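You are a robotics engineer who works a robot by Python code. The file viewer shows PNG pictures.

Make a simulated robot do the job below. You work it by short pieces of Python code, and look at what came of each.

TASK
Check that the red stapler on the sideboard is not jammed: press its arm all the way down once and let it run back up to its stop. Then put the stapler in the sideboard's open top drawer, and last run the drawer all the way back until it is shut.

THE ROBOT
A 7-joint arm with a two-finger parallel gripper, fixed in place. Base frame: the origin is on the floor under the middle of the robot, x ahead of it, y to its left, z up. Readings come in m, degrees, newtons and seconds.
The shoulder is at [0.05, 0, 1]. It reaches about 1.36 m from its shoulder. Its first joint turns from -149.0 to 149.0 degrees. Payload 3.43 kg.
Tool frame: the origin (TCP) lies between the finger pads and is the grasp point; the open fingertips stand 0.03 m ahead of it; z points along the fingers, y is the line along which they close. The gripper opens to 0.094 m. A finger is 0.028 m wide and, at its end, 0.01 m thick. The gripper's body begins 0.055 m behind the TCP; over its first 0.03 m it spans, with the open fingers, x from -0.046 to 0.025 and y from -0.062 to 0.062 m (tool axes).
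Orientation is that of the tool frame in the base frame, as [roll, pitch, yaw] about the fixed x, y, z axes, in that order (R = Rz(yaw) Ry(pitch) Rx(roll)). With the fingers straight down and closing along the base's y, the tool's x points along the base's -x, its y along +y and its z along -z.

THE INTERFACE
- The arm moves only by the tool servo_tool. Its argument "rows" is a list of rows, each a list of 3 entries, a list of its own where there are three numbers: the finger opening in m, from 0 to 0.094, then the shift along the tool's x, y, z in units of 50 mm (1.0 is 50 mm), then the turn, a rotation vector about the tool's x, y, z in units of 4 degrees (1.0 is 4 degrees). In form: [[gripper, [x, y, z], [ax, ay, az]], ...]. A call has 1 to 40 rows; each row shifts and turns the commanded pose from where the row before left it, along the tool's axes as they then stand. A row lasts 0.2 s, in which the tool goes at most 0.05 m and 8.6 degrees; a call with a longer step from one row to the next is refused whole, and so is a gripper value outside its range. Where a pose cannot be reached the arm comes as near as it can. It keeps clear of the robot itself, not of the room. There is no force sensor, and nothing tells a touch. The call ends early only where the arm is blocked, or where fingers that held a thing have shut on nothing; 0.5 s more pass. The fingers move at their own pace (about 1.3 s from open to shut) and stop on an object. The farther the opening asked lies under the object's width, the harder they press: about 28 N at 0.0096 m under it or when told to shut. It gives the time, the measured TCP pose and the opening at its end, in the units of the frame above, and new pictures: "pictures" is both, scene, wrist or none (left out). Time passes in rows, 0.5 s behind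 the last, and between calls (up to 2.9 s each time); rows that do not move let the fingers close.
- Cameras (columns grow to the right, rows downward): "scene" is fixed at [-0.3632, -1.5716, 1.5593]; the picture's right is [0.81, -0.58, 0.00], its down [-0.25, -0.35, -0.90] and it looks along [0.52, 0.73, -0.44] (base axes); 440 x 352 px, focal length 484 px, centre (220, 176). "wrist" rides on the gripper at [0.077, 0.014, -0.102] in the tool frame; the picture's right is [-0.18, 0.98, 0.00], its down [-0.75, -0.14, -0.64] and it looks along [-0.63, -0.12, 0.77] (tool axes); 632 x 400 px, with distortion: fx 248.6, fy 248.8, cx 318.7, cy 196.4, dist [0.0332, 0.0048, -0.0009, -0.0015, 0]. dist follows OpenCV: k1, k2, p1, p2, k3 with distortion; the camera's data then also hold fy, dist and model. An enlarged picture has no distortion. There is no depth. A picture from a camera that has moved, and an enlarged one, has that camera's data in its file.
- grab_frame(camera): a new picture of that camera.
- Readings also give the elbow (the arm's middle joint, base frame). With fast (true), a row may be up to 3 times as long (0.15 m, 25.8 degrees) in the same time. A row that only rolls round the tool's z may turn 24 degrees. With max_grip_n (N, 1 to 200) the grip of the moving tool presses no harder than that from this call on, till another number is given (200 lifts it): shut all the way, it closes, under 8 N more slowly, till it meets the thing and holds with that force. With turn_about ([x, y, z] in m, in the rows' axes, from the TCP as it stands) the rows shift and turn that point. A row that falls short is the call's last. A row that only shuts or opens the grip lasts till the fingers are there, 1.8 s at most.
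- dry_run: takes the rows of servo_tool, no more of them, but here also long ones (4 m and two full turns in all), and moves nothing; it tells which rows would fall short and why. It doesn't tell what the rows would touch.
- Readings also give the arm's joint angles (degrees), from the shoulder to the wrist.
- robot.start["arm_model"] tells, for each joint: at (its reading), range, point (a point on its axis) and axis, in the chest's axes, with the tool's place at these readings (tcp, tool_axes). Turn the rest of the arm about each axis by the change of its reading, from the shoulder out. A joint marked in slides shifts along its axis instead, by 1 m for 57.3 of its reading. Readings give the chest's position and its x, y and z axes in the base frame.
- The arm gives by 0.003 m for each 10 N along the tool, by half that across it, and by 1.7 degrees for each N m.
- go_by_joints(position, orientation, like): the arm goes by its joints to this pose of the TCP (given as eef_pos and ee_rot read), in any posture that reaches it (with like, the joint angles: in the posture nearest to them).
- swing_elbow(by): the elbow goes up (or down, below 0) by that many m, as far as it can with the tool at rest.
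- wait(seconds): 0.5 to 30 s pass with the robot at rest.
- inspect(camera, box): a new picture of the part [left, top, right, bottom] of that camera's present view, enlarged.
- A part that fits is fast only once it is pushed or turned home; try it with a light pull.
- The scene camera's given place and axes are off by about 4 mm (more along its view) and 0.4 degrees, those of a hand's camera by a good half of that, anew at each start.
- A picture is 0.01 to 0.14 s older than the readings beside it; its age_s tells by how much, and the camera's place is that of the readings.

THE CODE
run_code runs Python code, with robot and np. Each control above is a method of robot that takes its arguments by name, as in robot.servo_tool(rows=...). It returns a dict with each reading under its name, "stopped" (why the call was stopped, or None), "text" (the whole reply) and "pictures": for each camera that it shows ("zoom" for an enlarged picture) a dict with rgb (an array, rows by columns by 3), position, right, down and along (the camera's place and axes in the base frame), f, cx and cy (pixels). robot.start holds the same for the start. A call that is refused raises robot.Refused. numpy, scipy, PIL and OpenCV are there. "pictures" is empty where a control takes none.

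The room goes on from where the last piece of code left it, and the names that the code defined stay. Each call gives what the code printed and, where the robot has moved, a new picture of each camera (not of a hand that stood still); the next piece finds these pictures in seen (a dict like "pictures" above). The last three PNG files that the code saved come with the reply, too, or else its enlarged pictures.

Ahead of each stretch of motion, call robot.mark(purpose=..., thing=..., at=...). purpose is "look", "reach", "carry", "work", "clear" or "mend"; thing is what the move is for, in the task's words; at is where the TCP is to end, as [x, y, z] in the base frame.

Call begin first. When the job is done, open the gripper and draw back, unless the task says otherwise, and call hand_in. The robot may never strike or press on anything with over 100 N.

Request:
begin()

```text
The code runs in /workdir/runs/start0.
time: 0.0
eef_pos: [-0.3518, -0.9235, 1.2807]
ee_rot: [-179.6, -0.2, 180.0]
width: 0.094
joint angles: [113.5, 115.6, 17.6, 17.6, 0.0, -115.2, -113.5]
elbow: [-0.3142, -0.8415, 1.4394]
chest position: [0.0003, -0.0003, 1.0003]
chest axes: [[1.0, 0.0, 0.0], [0.0, 1.0, 0.0], [0.0, 0.0, 1.0]]
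at 0 s; pictures: scene, wrist
```

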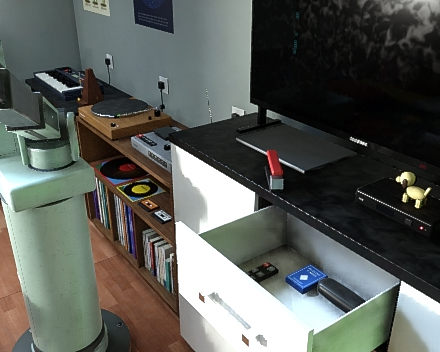

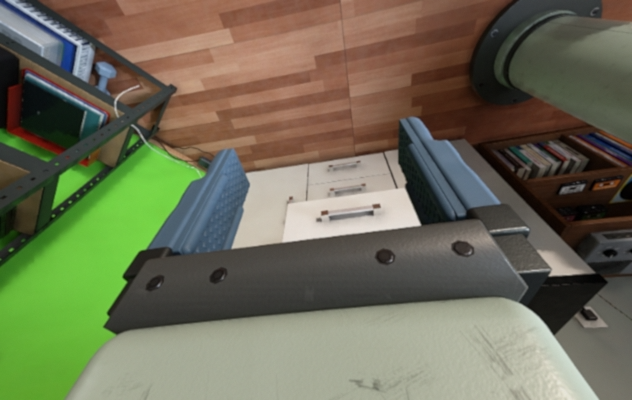

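```python
from PIL import Image
s=robot.start
print({k:v for k,v in s.items() if k not in('pictures',)})
for k,p in s['pictures'].items():
    print(k,{a:b for a,b in p.items() if a!='rgb'})
Image.fromarray(s['pictures']['scene']['rgb']).resize((1320,1056),Image.BICUBIC).save('sc.png')
r=robot.inspect(camera='scene',box=[240,135,315,200])
z=r['pictures']['zoom'];print({a:b for a,b in z.items() if a!='rgb'},z['rgb'].shape)
Image.fromarray(z['rgb']).save('z1.png')
r=robot.inspect(camera='scene',box=[165,190,415,352])
z2=r['pictures']['zoom'];print({a:b for a,b in z2.items() if a!='rgb'},z2['rgb'].shape)
Image.fromarray(z2['rgb']).save('z2.png')
```

```text
{'stopped': None, 'text': 'time: 0.0\neef_pos: [-0.3518, -0.9235, 1.2807]\nee_rot: [-179.6, -0.2, 180.0]\nwidth: 0.094\njoint angles: [113.5, 115.6, 17.6, 17.6, 0.0, -115.2, -113.5]\nelbow: [-0.3142, -0.8415, 1.4394]\nchest position: [0.0003, -0.0003, 1.0003]\nchest axes: [[1.0, 0.0, 0.0], [0.0, 1.0, 0.0], [0.0, 0.0, 1.0]]', 'time': 0.0, 'eef_pos': [-0.3518, -0.9235, 1.2807], 'ee_rot': [-179.6, -0.2, 180.0], 'width': 0.094, 'joint angles': [113.5, 115.6, 17.6, 17.6, 0.0, -115.2, -113.5], 'elbow': [-0.3142, -0.8415, 1.4394], 'chest position': [0.0003, -0.0003, 1.0003], 'chest axes': [[1.0, 0.0, 0.0], [0.0, 1.0, 0.0], [0.0, 0.0, 1.0]], 'arm_model': {'at': [113.52, 115.56, 17.58, 17.64, 0.0, -115.17, -113.51], 'range': [[-147.0, 147.0], [38.0, 138.0], [0.0, 19.0], [0.0, 19.0], [-164.0, 164.0], [-115.0, 115.0], [-172.0, 172.0]], 'point': [[0.05, 0.0, -0.13], [0.05, 0.0, 0.0], [-0.1972, -0.5681, 0.2963], [-0.3152, -0.8394, 0.4378], [-0.3152, -0.8394, 0.4378], [-0.3512, -0.9221, 0.4809], [-0.3514, -0.9225, 0.4159]], 'axis': [[0.0, 0.0, -1.0], [-0.917, 0.399, 0.0], [-0.36, -0.8272, 0.4314], [-0.36, -0.8272, 0.4314], [-0.36, -0.8272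, 0.4314], [-0.9169, 0.399, 0.0], [-0.0028, -0.0063, -1.0]], 'slides': [False, False, True, True, False, False, False], 'tcp': [-0.3518, -0.9234, 0.2809], 'tool_axes': [[-1.0, 0.0, 0.0028], [0.0, 1.0, -0.0063], [-0.0028, -0.0063, -1.0]]}}
scene {'position': array([-0.3632, -1.5716,  1.5593]), 'right': array([ 0.8134, -0.5817,  0.    ]), 'down': array([-0.2536, -0.3545, -0.9   ]), 'along': array([ 0.5236,  0.7321, -0.4359]), 'f': 483.6, 'cx': 220.0, 'cy': 176.0, 'age_s': 0.026}
wrist {'position': array([-0.4279, -0.9072,  1.3823]), 'right': array([ 0.185 ,  0.9827, -0.0069]), 'down': array([ 0.7556, -0.1378,  0.6404]), 'along': array([ 0.6284, -0.1237, -0.768 ]), 'f': 248.6, 'cx': 318.7, 'cy': 196.4, 'fy': 248.8, 'dist': array([ 0.0332,  0.0048, -0.0009, -0.0015,  0.    ]), 'model': 'radial', 'age_s': 0.045}
{'position': array([-0.3632, -1.5716,  1.5593]), 'right': array([ 0.8134, -0.5817,  0.    ]), 'down': array([-0.2536, -0.3545, -0.9   ]), 'along': array([ 0.5236,  0.7321, -0.4359]), 'f': 2618.6, 'cx': -91.4, 'cy': 222.0, 'age_s': 0.026} (352, 440, 3)
{'position': array([-0.3632, -1.5716,  1.5593]), 'right': array([ 0.8134, -0.5817,  0.    ]), 'down': array([-0.2536, -0.3545, -0.9   ]), 'along': array([ 0.5236,  0.7321, -0.4359]), 'f': 851.1, 'cx': 96.8, 'cy': 42.2, 'age_s': 0.026} (352, 440, 3)
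at 0 s; pictures: sc.png, z1.png, z2.png
```

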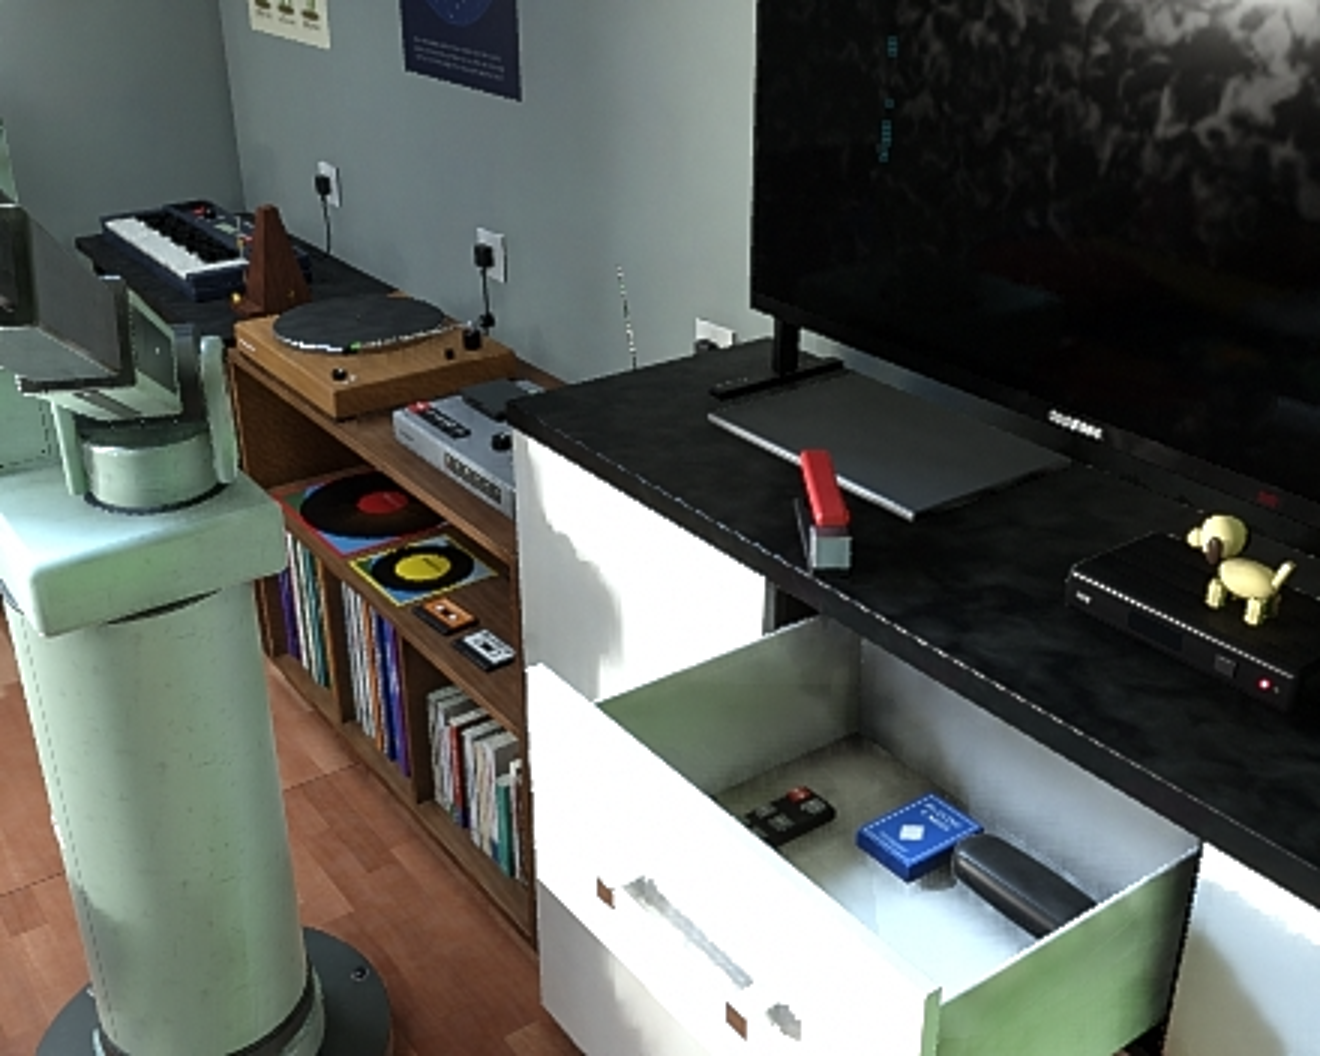

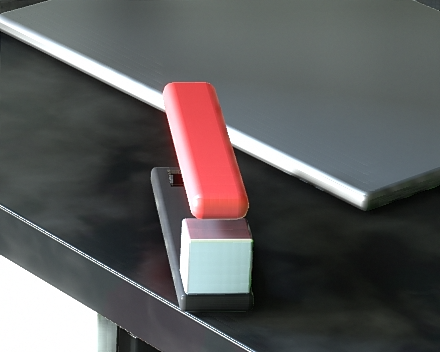

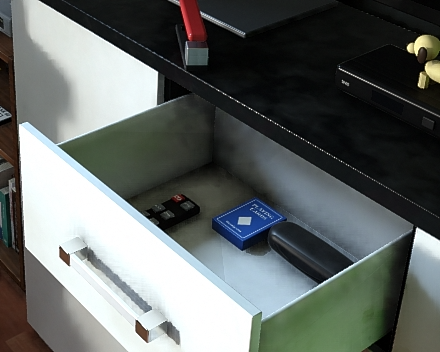

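```python
import cv2
from scipy.spatial.transform import Rotation as Rot
def ray(p,u,v):
    if 'dist' in p and p.get('dist') is not None:
        K=np.array([[p['f'],0,p['cx']],[0,p.get('fy',p['f']),p['cy']],[0,0,1]])
        x,y=cv2.undistortPoints(np.array([[[u,v]]],float),K,np.array(p['dist'],float))[0,0]
    else:
        x,y=(u-p['cx'])/p['f'],(v-p['cy'])/p['f']
    d=np.array(p['along'])+x*np.array(p['right'])+y*np.array(p['down'])
    return np.array(p['position']),d/np.linalg.norm(d)
def onplane(p,u,v,val,ax=2):
    o,d=ray(p,u,v);return o+d*(val-o[ax])/d[ax]
def proj(p,X):
    X=np.atleast_2d(X)-p['position']
    c=np.stack([X@p['right'],X@p['down'],X@p['along']],1)
    K=np.array([[p['f'],0,p['cx']],[0,p.get('fy',p['f']),p['cy']],[0,0,1]])
    d=np.array(p['dist'],float) if p.get('dist') is not None else np.zeros(5)
    return cv2.projectPoints(c,np.zeros(3),np.zeros(3),K,d)[0][:,0]
def tri(*rs):
    A=np.zeros((3,3));b=np.zeros(3)
    for o,d in rs:
        M=np.eye(3)-np.outer(d,d);A+=M;b+=M@o
    X=np.linalg.solve(A,b)
    return X,[np.linalg.norm(np.cross(X-o,d)) for o,d in rs]
def zoom(cam,box,name,k=2,gamma=1):
    z=robot.inspect(camera=cam,box=box)['pictures']['zoom']
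    im=(255*(z['rgb']/255.)**gamma).astype(np.uint8)
    h,w=im.shape[:2]
    Image.fromarray(im).resize((w*k,h*k),Image.BICUBIC).save(name)
    return z
np.set_printoptions(precision=4,suppress=True)
wa=zoom('wrist',[270,150,440,255],'wa.png')
wb=zoom('wrist',[500,200,632,320],'wb.png')
sa=zoom('scene',[165,210,325,352],'sa.png',3)
print(wa['rgb'].shape,wb['rgb'].shape)
```

```text
(396, 632, 3) (396, 632, 3)
at 0 s; pictures: wa.png, wb.png, sa.png
```

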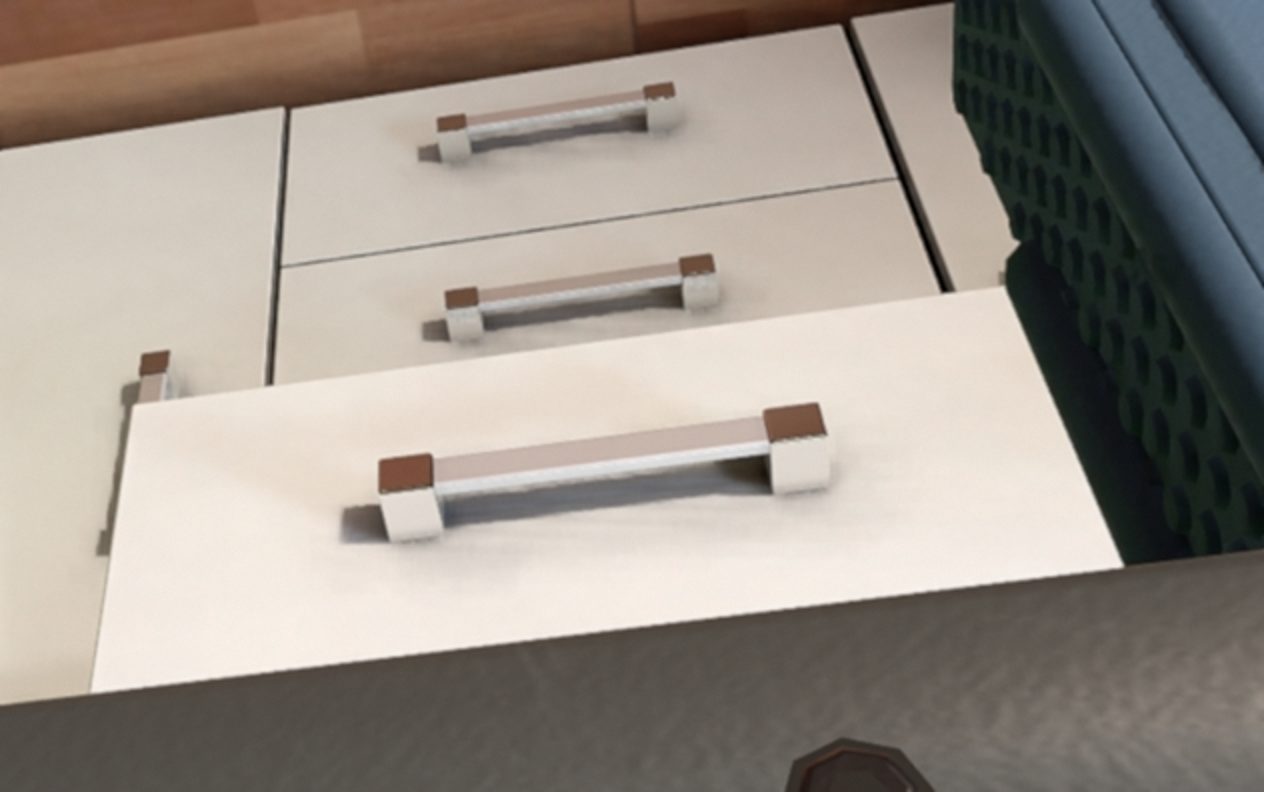

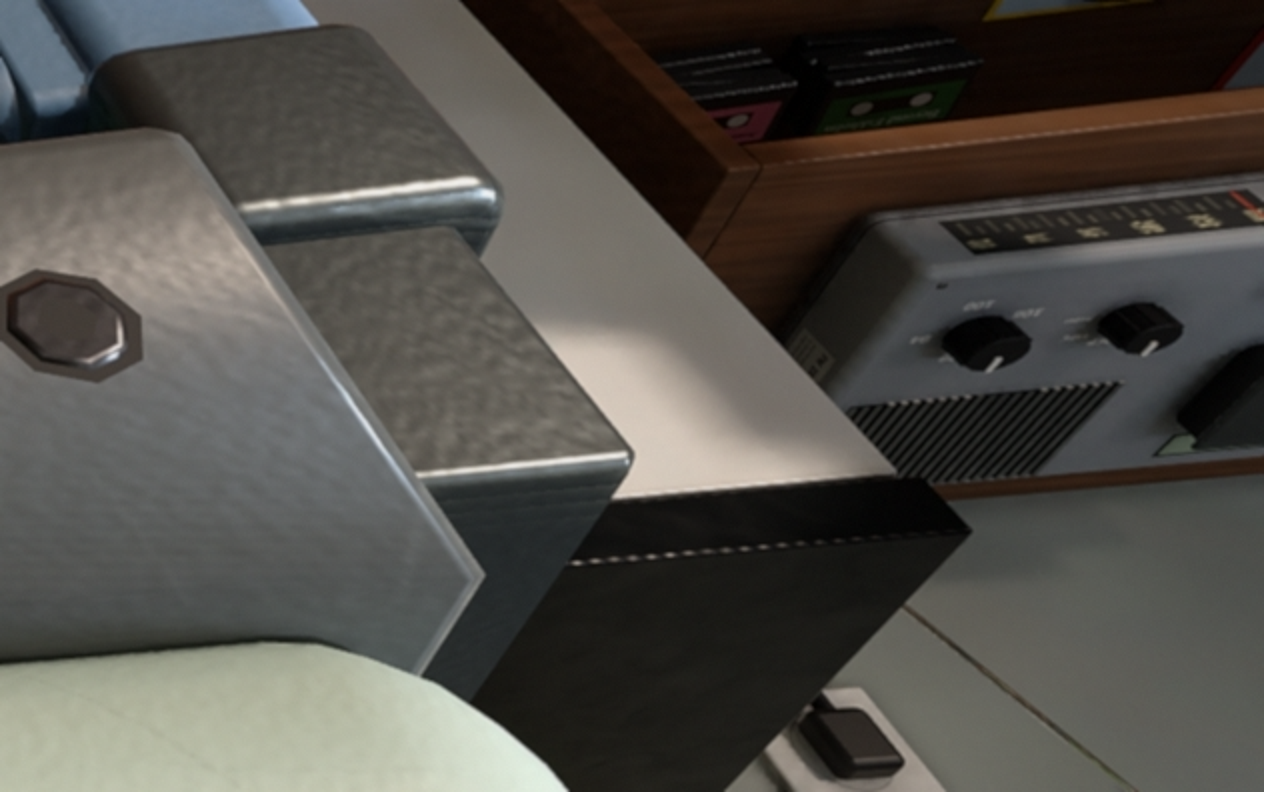

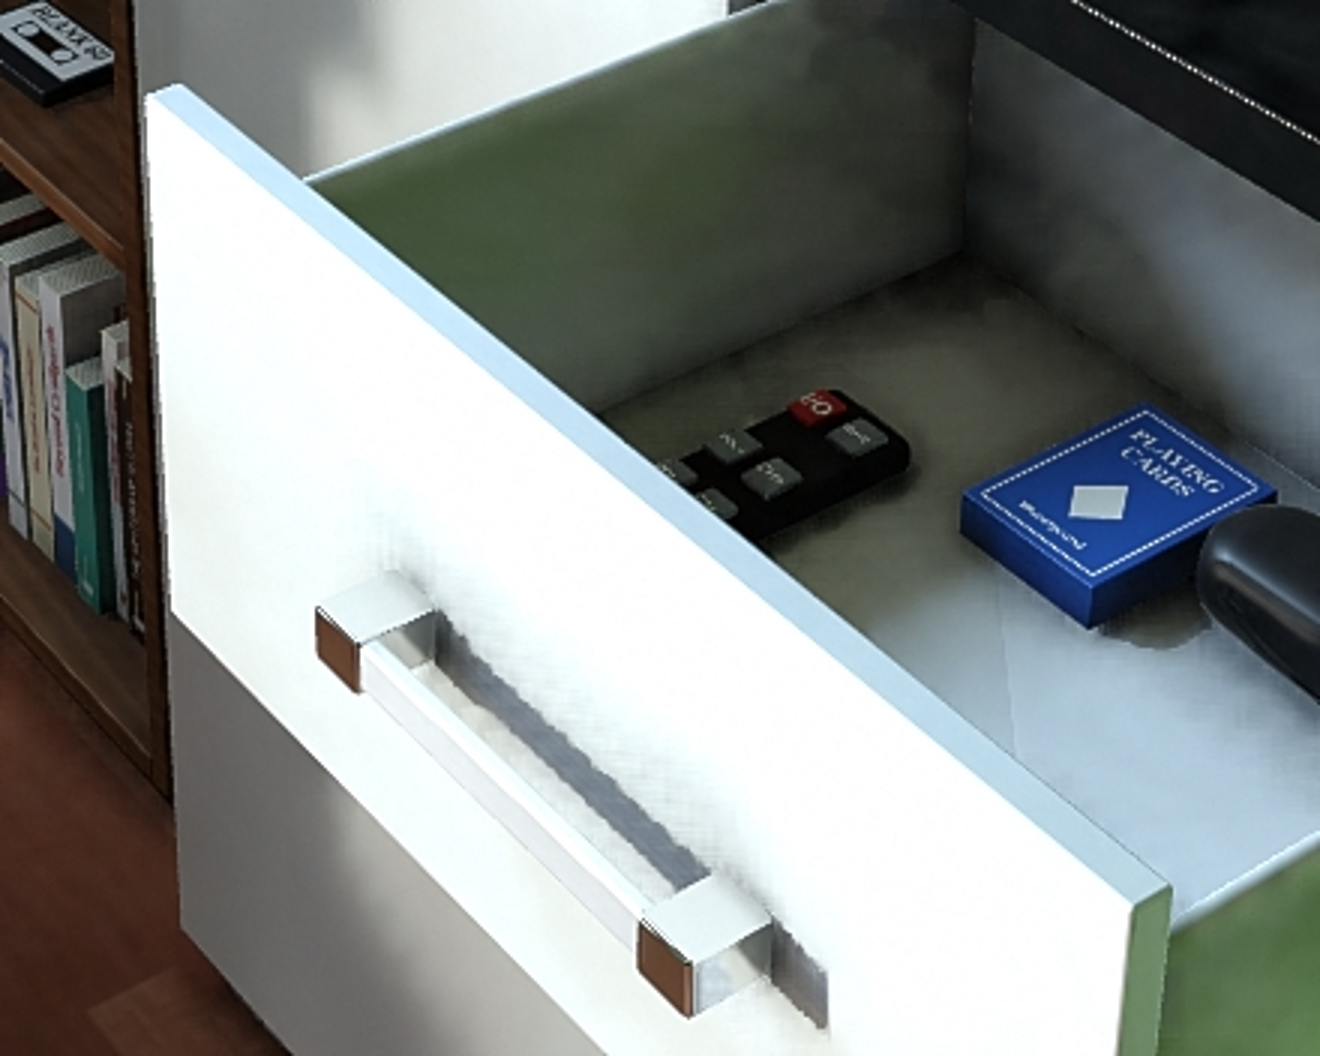

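```python
def R_(p,u,v,k): return ray(p,(u+.5)/k-.5,(v+.5)/k-.5)
def P_(p,u,v,k,val,ax=2): return onplane(p,(u+.5)/k-.5,(v+.5)/k-.5,val,ax)
S0=s['pictures']['scene']
print('postL',tri(R_(sa,337,650,3),R_(wa,795,423,2)))
print('postR',tri(R_(sa,665,968,3),R_(wa,406,473,2)))
print('lowL',tri(R_(sa,172,610,3),R_(wa,1004,287,2)))
print('topcorner',tri(R_(S0,508,404,3),R_(wb,970,531,2)))
sb=zoom('scene',[155,110,235,174],'sb.png',3,0.6)
sc=zoom('scene',[245,142,305,196],'sc.png',3,0.7)
sd=zoom('scene',[290,230,440,352],'sd.png',3,0.7)
```

```text
postL (array([ 0.1116, -0.83  ,  0.8169]), [np.float64(0.005561515945623033), np.float64(0.005561515945623157)])
postR (array([ 0.1126, -0.9925,  0.8154]), [np.float64(0.005680601644250296), np.float64(0.005680601644250309)])
lowL (array([ 0.1065, -0.731 ,  0.7632]), [np.float64(0.010772413881593541), np.float64(0.010772413881593675)])
topcorner (array([ 0.3998, -0.2025,  0.9578]), [np.float64(0.005871685536688132), np.float64(0.005871685536687853)])
at 0 s; pictures: sb.png, sc.png, sd.png
```

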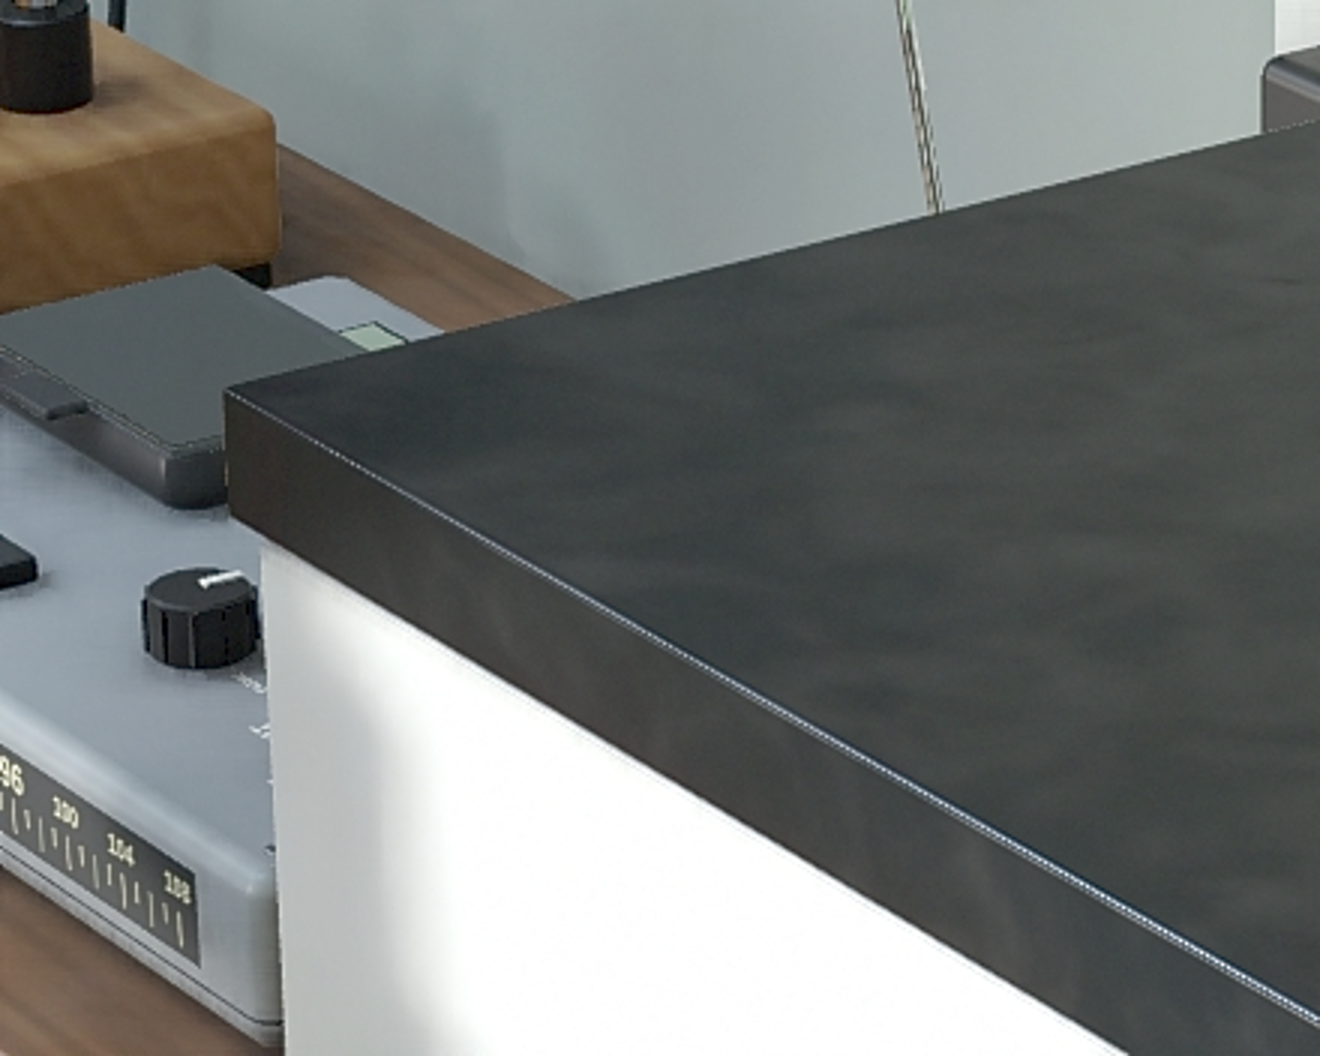

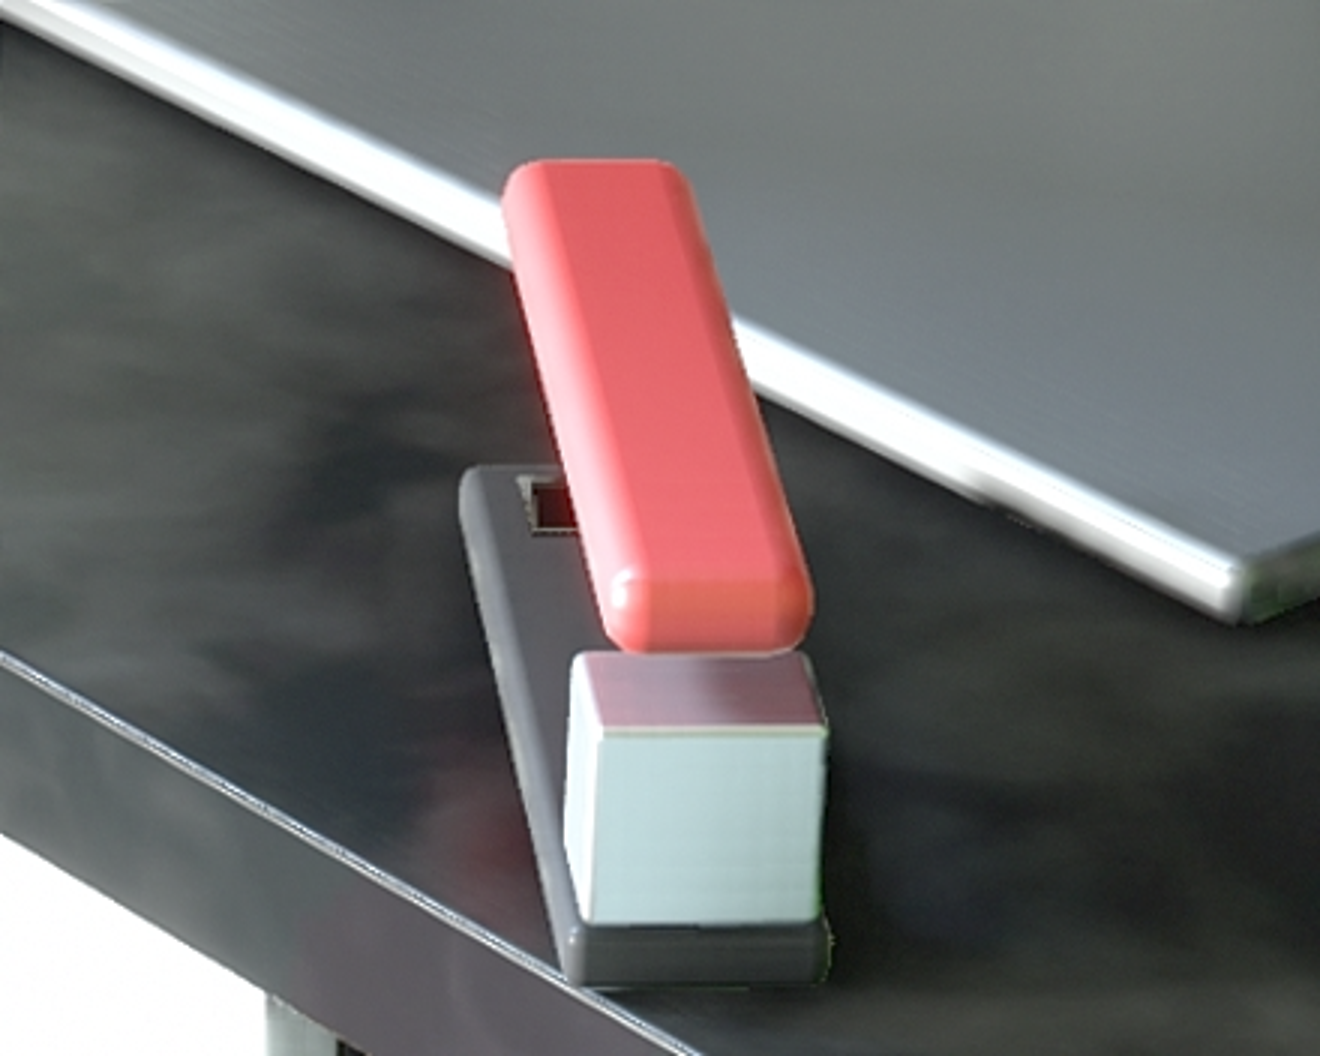

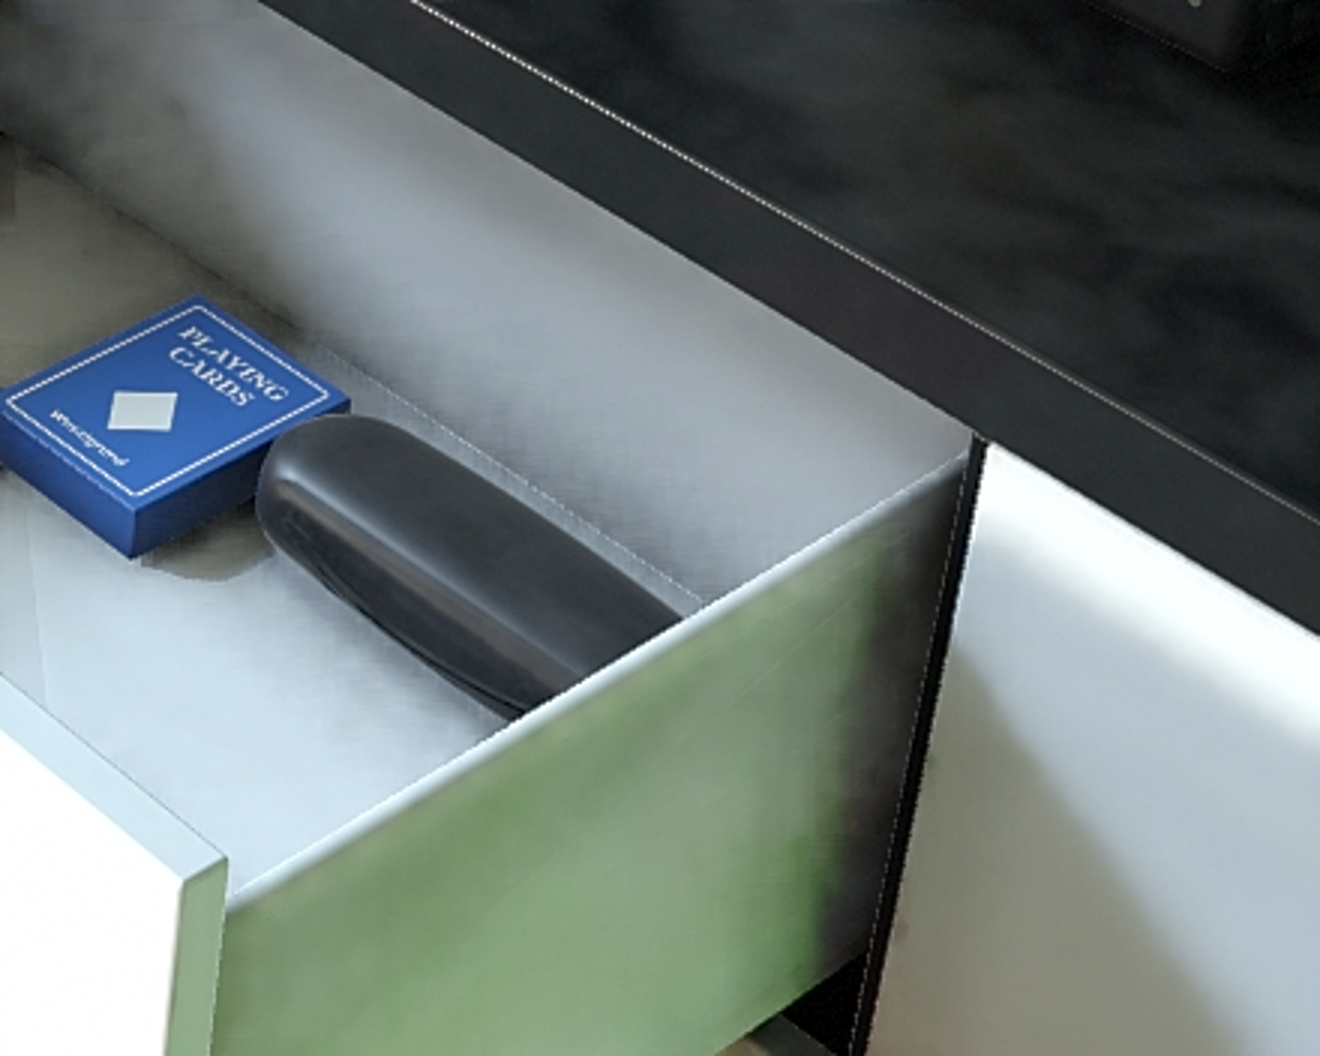

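```python
print('topcorner',tri(R_(sb,228,389,3),R_(wb,970,531,2)))
print('topcorner low',tri(R_(sb,231,517,3),R_(wb,928,481,2)))
for H in (0.94,0.95,0.96):
    print('H',H)
    print(' edge',P_(sb,228,389,3,H),P_(sc,0,655,3,H),P_(sc,690,1052,3,H),P_(sd,415,0,3,H),P_(sd,1319,522,3,H))
    print(' base rear L,R',P_(sc,566,985,3,H),P_(sc,830,985,3,H),' front L top',P_(sc,462,468,3,H+.01))
    print(' block top',P_(sc,598,732,3,H+.04),P_(sc,826,728,3,H+.04),P_(sc,575,655,3,H+.04))
    print(' laptop',P_(S0,708,418,3,H),P_(S0,912,520,3,H))
    print(' TV foot',P_(S0,712,402,3,H),P_(S0,845,372,3,H),P_(S0,787,385,3,H))
for x in (0.14,0.15):
    print('front',P_(sa,146,95,3,x,0),P_(sa,1132,908,3,x,0),P_(sa,182,928,3,x,0), P_(wa,1004,287,2,x,0),P_(wa,134,405,2,x,0))
print('lowL',tri(R_(sa,182,928,3),R_(wa,1004,287,2)))
```

```text
topcorner (array([ 0.3979, -0.2042,  0.9603]), [np.float64(0.007245277725054085), np.float64(0.007245277725053898)])
topcorner low (array([ 0.3986, -0.2016,  0.9324]), [np.float64(0.005632597117799709), np.float64(0.005632597117799917)])
H 0.94
 edge [ 0.4346 -0.14    0.94  ] [ 0.4336 -0.5648  0.94  ] [ 0.4338 -0.7204  0.94  ] [ 0.433  -0.9319  0.94  ] [ 0.4328 -1.2049  0.94  ]
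 base rear L,R [ 0.4329 -0.6952  0.94  ] [ 0.463  -0.7168  0.94  ]  front L top [ 0.5196 -0.57    0.95  ]
 block top [ 0.4345 -0.6974  0.98  ] [ 0.461  -0.7148  0.98  ] [ 0.4481 -0.6769  0.98  ]
 laptop [ 0.5975 -0.3224  0.94  ] [ 0.5951 -0.6597  0.94  ]
 TV foot [ 0.6329 -0.2837  0.94  ] [ 0.8337 -0.297   0.94  ] [ 0.7437 -0.2908  0.94  ]
H 0.95
 edge [ 0.4217 -0.1631  0.95  ] [ 0.4208 -0.581   0.95  ] [ 0.4209 -0.7341  0.95  ] [ 0.4202 -0.9422  0.95  ] [ 0.4199 -1.2108  0.95  ]
 base rear L,R [ 0.42   -0.7094  0.95  ] [ 0.4497 -0.7306  0.95  ]  front L top [ 0.5051 -0.5865  0.96  ]
 block top [ 0.4207 -0.7125  0.99  ] [ 0.4468 -0.7296  0.99  ] [ 0.4341 -0.6923  0.99  ]
 laptop [ 0.5819 -0.3426  0.95  ] [ 0.5797 -0.6744  0.95  ]
 TV foot [ 0.6168 -0.3045  0.95  ] [ 0.8143 -0.3176  0.95  ] [ 0.7258 -0.3115  0.95  ]
H 0.96
 edge [ 0.4089 -0.1862  0.96  ] [ 0.4079 -0.5973  0.96  ] [ 0.408  -0.7478  0.96  ] [ 0.4073 -0.9526  0.96  ] [ 0.4071 -1.2167  0.96  ]
 base rear L,R [ 0.4072 -0.7235  0.96  ] [ 0.4364 -0.7444  0.96  ]  front L top [ 0.4906 -0.6029  0.97  ]
 block top [ 0.407  -0.7275  1.    ] [ 0.4326 -0.7444  1.    ] [ 0.4201 -0.7078  1.    ]
 laptop [ 0.5664 -0.3627  0.96  ] [ 0.5642 -0.6891  0.96  ]
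 TV foot [ 0.6007 -0.3253  0.96  ] [ 0.795  -0.3382  0.96  ] [ 0.7079 -0.3321  0.96  ]
front [ 0.14   -0.6817  0.94  ] [ 0.14   -1.1357  0.9404] [ 0.14   -0.6796  0.5758] [ 0.14   -0.7197  0.707 ] [ 0.14   -1.1325  0.7051]
front [ 0.15   -0.664   0.9277] [ 0.15   -1.127   0.9281] [ 0.15   -0.6619  0.5563] [ 0.15   -0.7164  0.6951] [ 0.15   -1.1365  0.6932]
lowL (array([ 0.1299, -0.7276,  0.6665]), [np.float64(0.036157622501587154), np.float64(0.03615762250158709)])
at 0 s; pictures: none, as the robot has not moved
```

```python
for y in (-0.69,-0.70,-0.71):
    print('y',y,'floor corner',P_(sa,965,255,3,y,1),P_(sa,600,412,3,y,1),'wall top',P_(sa,310,182,3,y,1),P_(sa,790,0,3,y,1))
for zf in (0.73,0.75,0.77):
    c=[P_(sa,u,v,3,zf+.02) for u,v in((962,493),(1145,403),(1277,490),(1090,592))]
    print(zf,np.array(c),[np.linalg.norm(c[i]-c[i-1]) for i in range(4)])
    print(' remote',P_(sa,912,470,3,zf),P_(sa,760,540,3,zf),'case',P_(sd,262,530,3,zf+.015),P_(sd,510,715,3,zf+.015))
se=zoom('scene',[0,30,150,220],'se.png',2,0.7)
```

```text
y -0.69 floor corner [ 0.5123 -0.69    0.7363] [ 0.3256 -0.69    0.7382] wall top [ 0.1979 -0.69    0.8889] [ 0.412  -0.69    0.8891]
y -0.7 floor corner [ 0.5024 -0.7     0.7457] [ 0.3178 -0.7     0.7475] wall top [ 0.1915 -0.7     0.8965] [ 0.4032 -0.7     0.8967]
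y -0.71 floor corner [ 0.4924 -0.71    0.755 ] [ 0.31   -0.71    0.7569] wall top [ 0.1851 -0.71    0.9041] [ 0.3944 -0.71    0.9043]
0.73 [[ 0.3926 -0.8175  0.75  ]
 [ 0.4854 -0.8171  0.75  ]
 [ 0.4866 -0.8825  0.75  ]
 [ 0.3912 -0.8845  0.75  ]] [np.float64(0.06699049116799494), np.float64(0.0927988968324668), np.float64(0.06540618832138176), np.float64(0.09543878586912431)]
 remote [ 0.4055 -0.7777  0.73  ] [ 0.3329 -0.7765  0.73  ] case [ 0.4228 -0.9075  0.745 ] [ 0.4211 -1.005   0.745 ]
0.75 [[ 0.374  -0.8361  0.77  ]
 [ 0.4645 -0.8358  0.77  ]
 [ 0.4656 -0.8996  0.77  ]
 [ 0.3725 -0.9014  0.77  ]] [np.float64(0.06533497427270282), np.float64(0.09050558417134066), np.float64(0.06378982385032318), np.float64(0.09308023438341745)]
 remote [ 0.387  -0.7969  0.75  ] [ 0.3161 -0.7957  0.75  ] case [ 0.4035 -0.9238  0.765 ] [ 0.4018 -1.0189  0.765 ]
0.77 [[ 0.3553 -0.8548  0.79  ]
 [ 0.4435 -0.8544  0.79  ]
 [ 0.4446 -0.9166  0.79  ]
 [ 0.3539 -0.9184  0.79  ]] [np.float64(0.0636794573774107), np.float64(0.08821227151021477), np.float64(0.0621734593792647), np.float64(0.09072168289771058)]
 remote [ 0.3684 -0.816   0.77  ] [ 0.2993 -0.8149  0.77  ] case [ 0.3841 -0.9401  0.785 ] [ 0.3826 -1.0328  0.785 ]
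at 0 s; pictures: se.png
```

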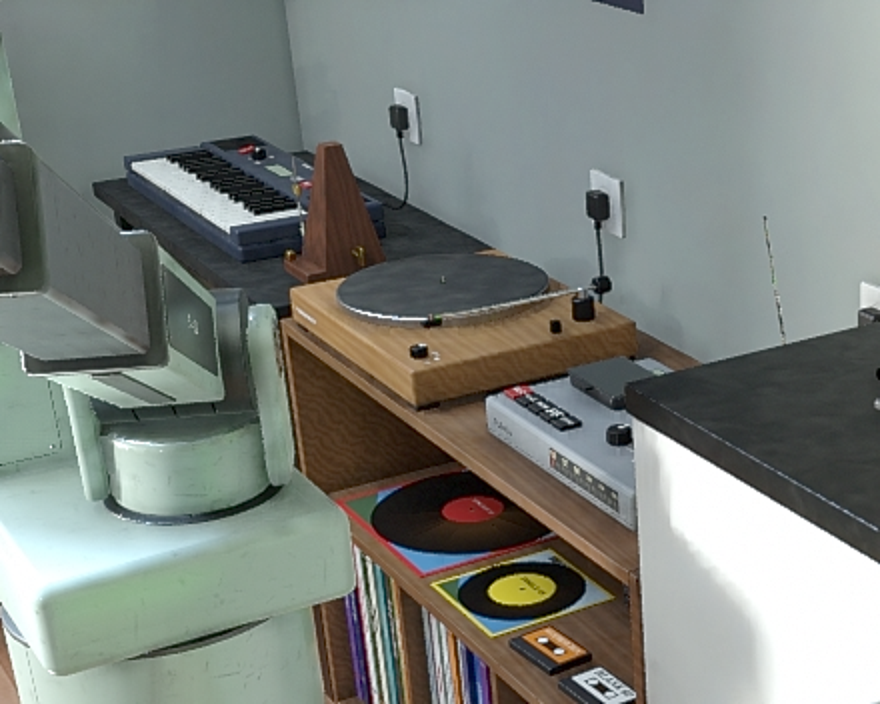

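```python
from scipy.interpolate import CubicSpline, PchipInterpolator
from scipy.spatial.transform import Slerp
def RPY(a): return Rot.from_euler('xyz',a,degrees=True)
def down(yaw): return RPY([180,0,yaw])
def pose(r): return np.array(r['eef_pos']),RPY(r['ee_rot'])
def to_rows(p,R,traj):
    rows=[]
    for g,q,Q in traj:
        rows.append([float(g),(R.inv().apply(q-p)/0.05).tolist(),(np.degrees((R.inv()*Q).as_rotvec())/4).tolist()])
        p,R=q,Q
    return rows
def prof(n,a=0.2,b=0.25):
    t=(np.arange(n)+.5)/n
    v=np.minimum(1,np.minimum(t/a if a>0 else 1,(1-t)/b if b>0 else 1))
    return np.cumsum(v)/v.sum()
def bez(P,t):
    P=[np.array(x,float) for x in P]
    while len(P)>1: P=[(1-t)*a+t*b for a,b in zip(P[:-1],P[1:])]
    return P[0]
def curve(P,R0,R1,n,g0,g1=None,a=0.2,b=0.25,rw=(0,1),gw=(0,1)):
    ts=np.linspace(0,1,400);pts=np.array([bez(P,t) for t in ts])
    L=np.r_[0,np.cumsum(np.linalg.norm(np.diff(pts,axis=0),axis=1))];L/=L[-1]
    sl=Slerp([0,1],Rot.concatenate([R0,R1]));out=[]
    g1=g0 if g1 is None else g1
    for u in prof(n,a,b):
        q=bez(P,np.interp(u,L,ts))
        ur=np.clip((u-rw[0])/(rw[1]-rw[0]),0,1);ug=np.clip((u-gw[0])/(gw[1]-gw[0]),0,1)
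        out.append((g0+(g1-g0)*ug,q,sl(ur)))
    return out
SH=np.array([0.05,0,1.])
def armchk(traj):
    for g,q,Q in traj:
        z=Q.apply([0,0,1]);w=q-0.2*z;b=w-SH;L=np.linalg.norm(b)
        print(round(g,3),q,'L %.3f j6 %.1f'%(L,np.degrees(np.arccos(b@z/L))))
def show(r): print({k:r[k] for k in('stopped','time','eef_pos','ee_rot','width','joint angles')})
cp,cR=pose(s)
tr=curve([cp,[-0.05,-0.825,1.14],[0.15,-0.755,1.125],[0.42,-0.66,1.125]],cR,down(195),23,0.094)
armchk(tr)
rows=to_rows(cp,cR,tr);print(max(np.linalg.norm(r[1]) for r in rows))
print(robot.dry_run(rows=rows)['text'])
```

```text
0.094 [-0.3474 -0.9221  1.2786] L 1.111 j6 115.1
0.094 [-0.334  -0.9177  1.2725] L 1.100 j6 115.0
0.094 [-0.3117 -0.9104  1.2625] L 1.082 j6 114.9
0.094 [-0.2803 -0.9001  1.2489] L 1.057 j6 114.7
0.094 [-0.2397 -0.8867  1.2323] L 1.027 j6 114.5
0.094 [-0.1978 -0.8728  1.2163] L 0.997 j6 114.3
0.094 [-0.1555 -0.8587  1.2015] L 0.969 j6 114.2
0.094 [-0.1129 -0.8444  1.188 ] L 0.943 j6 114.0
0.094 [-0.0699 -0.8299  1.1757] L 0.918 j6 113.9
0.094 [-0.0267 -0.8153  1.1649] L 0.896 j6 113.8
0.094 [ 0.0169 -0.8004  1.1555] L 0.876 j6 113.7
0.094 [ 0.0606 -0.7854  1.1476] L 0.858 j6 113.7
0.094 [ 0.1046 -0.7703  1.1411] L 0.844 j6 113.7
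0.094 [ 0.1487 -0.755   1.1359] L 0.832 j6 113.7
0.094 [ 0.1929 -0.7396  1.1319] L 0.823 j6 113.7
0.094 [ 0.2371 -0.7242  1.129 ] L 0.817 j6 113.7
0.094 [ 0.2814 -0.7087  1.1271] L 0.814 j6 113.6
0.094 [ 0.3237 -0.6938  1.1259] L 0.814 j6 113.6
0.094 [ 0.3584 -0.6817  1.1253] L 0.816 j6 113.5
0.094 [ 0.3853 -0.6722  1.1251] L 0.818 j6 113.4
0.094 [ 0.4046 -0.6654  1.125 ] L 0.821 j6 113.3
0.094 [ 0.4161 -0.6614  1.125 ] L 0.823 j6 113.3
0.094 [ 0.42  -0.66   1.125] L 0.823 j6 113.2
0.9389329507251148
every row is in reach
at 0 s; pictures: scene, wrist
```

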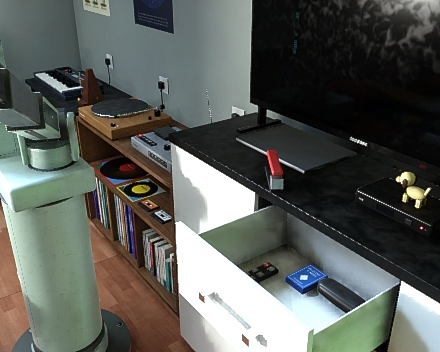

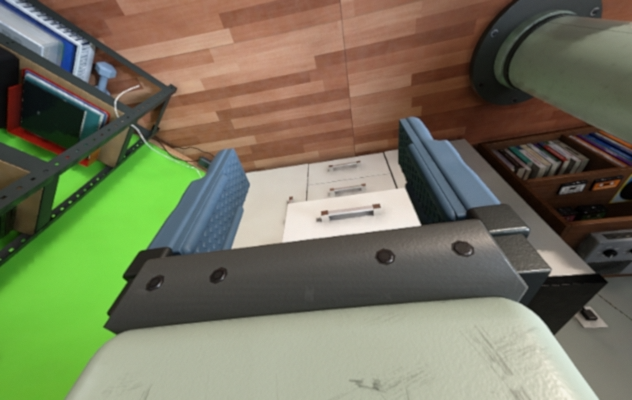

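```python
def go(tr,**k):
    global cp,cR,last
    rows=to_rows(cp,cR,tr)
    last=robot.servo_tool(rows=rows,**k)
    cp,cR=tr[-1][1].copy(),tr[-1][2]
    show(last);p,R=pose(last)
    print('cmd',cp,'err mm',(p-cp)*1000,'rot err',np.degrees((R*cR.inv()).as_rotvec()))
    return last
robot.mark(purpose='reach',thing='red stapler',at=[0.49,-0.635,1.08])
tr=curve([cp,[-0.15,-0.857,1.185],[0.0,-0.805,1.145],[0.21,-0.735,1.135]],cR,down(183),17,0.094)
r=go(tr,pictures='both')
W1=r['pictures']['wrist'];S1=r['pictures']['scene']
Image.fromarray(W1['rgb']).resize((1264,800),Image.BICUBIC).save('w1.png')
Image.fromarray(S1['rgb']).resize((1320,1056),Image.BICUBIC).save('s1.png')
```

```text
{'stopped': None, 'time': 3.9, 'eef_pos': [0.2095, -0.7341, 1.136], 'ee_rot': [-179.7, 0.2, -177.3], 'width': 0.094, 'joint angles': [77.8, 114.1, 9.2, 9.3, 0.1, -113.8, -80.5]}
cmd [ 0.21  -0.735  1.135] err mm [-0.5  0.9  1. ] rot err [-0.2897 -0.2147 -0.3005]
at 4 s; pictures: scene, wrist, w1.png, s1.png
```

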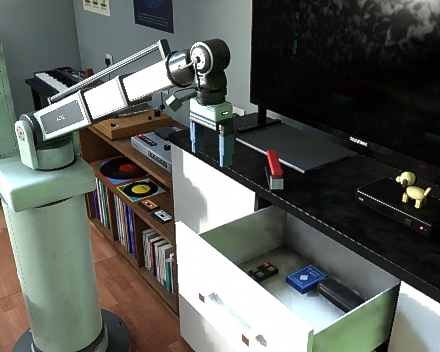

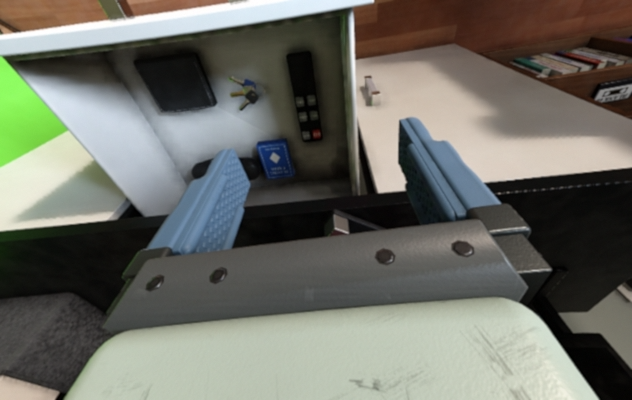

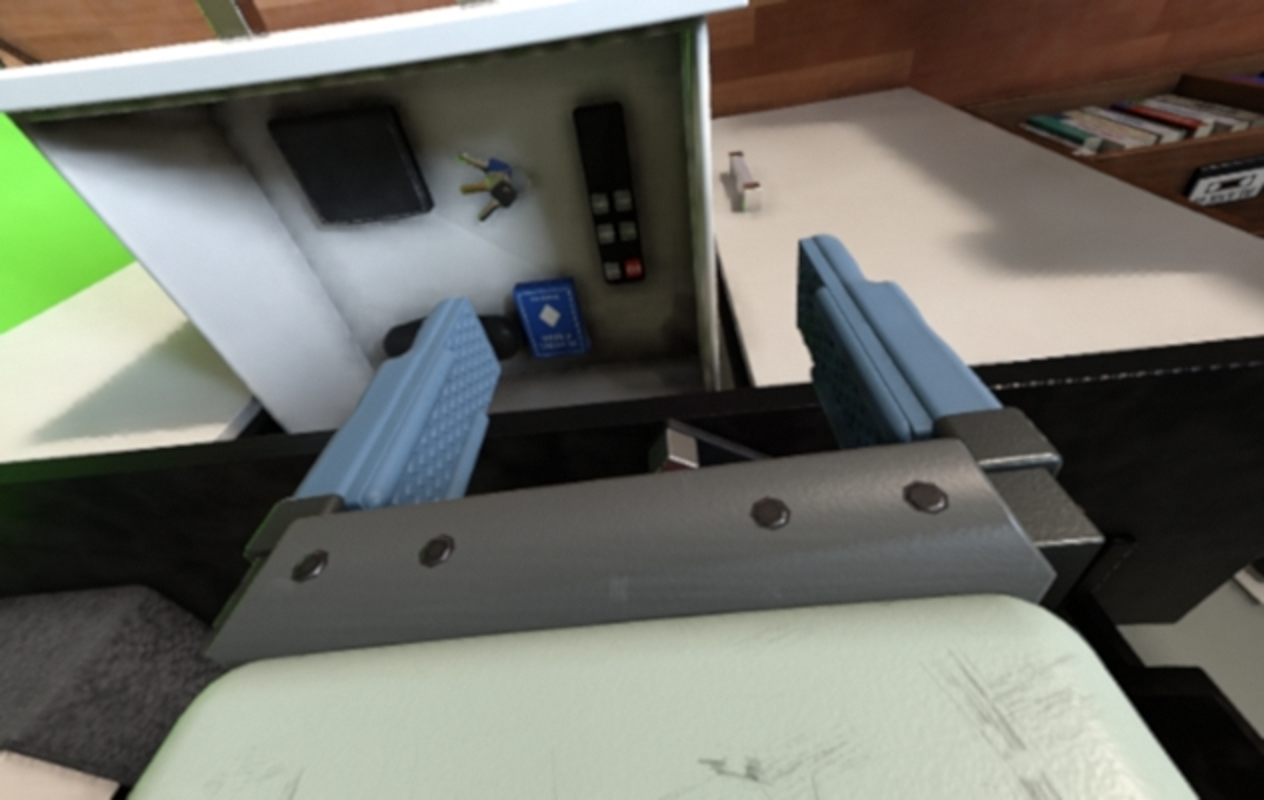

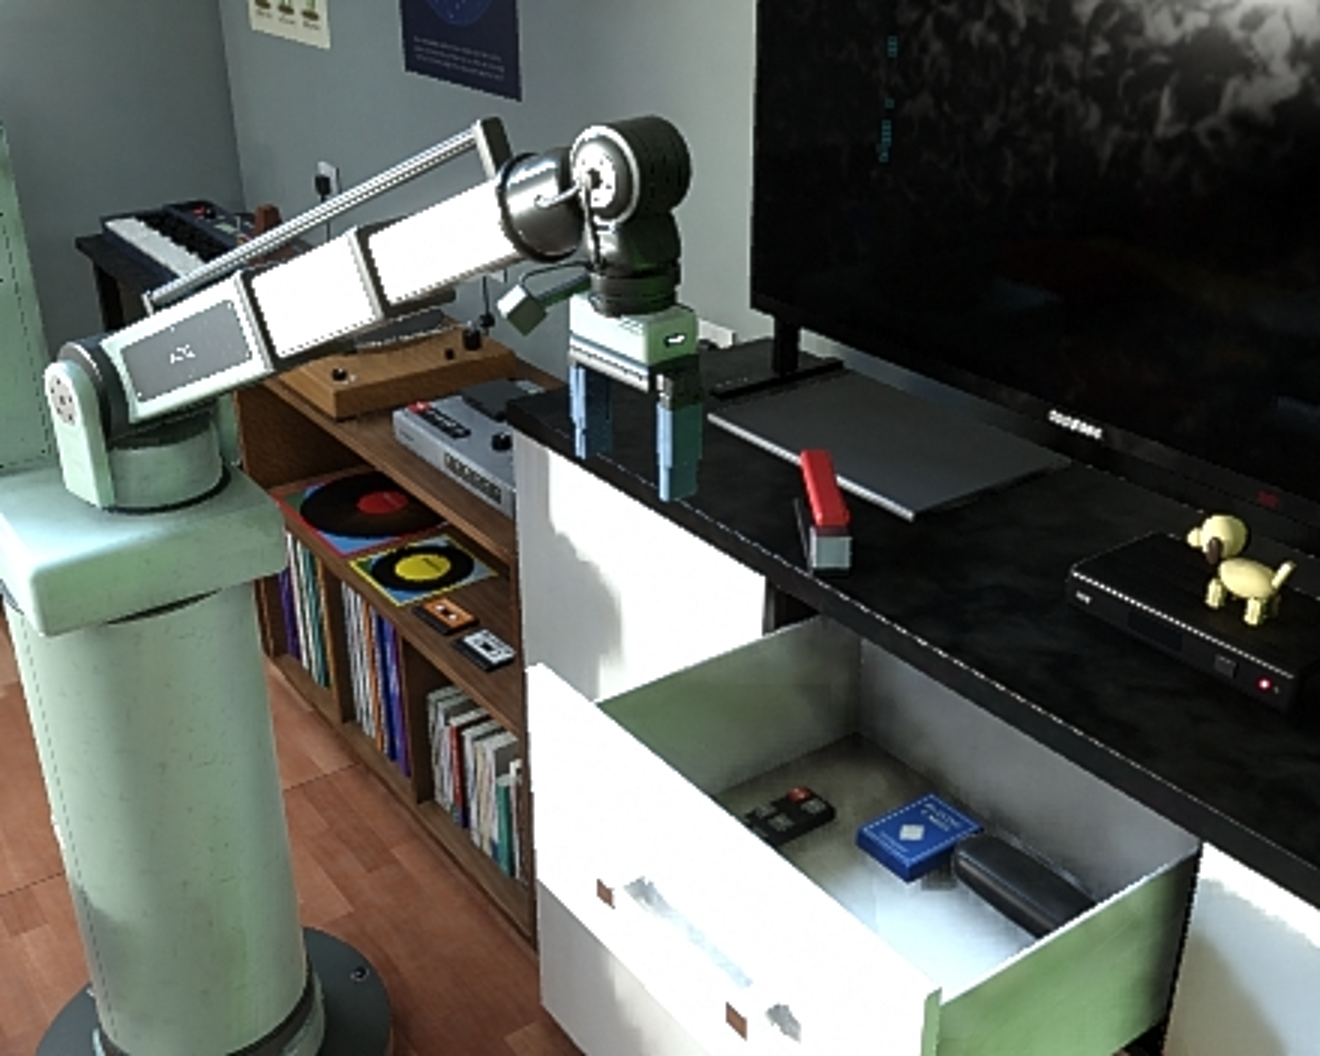

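```python
w1a=zoom('wrist',[100,20,370,200],'w1a.png',2,0.7)
w1b=zoom('wrist',[300,190,400,250],'w1b.png',2,0.7)
s1a=zoom('scene',[140,30,260,175],'s1a.png',3,0.8)
```

```text
at 4 s; pictures: w1a.png, w1b.png, s1a.png
```

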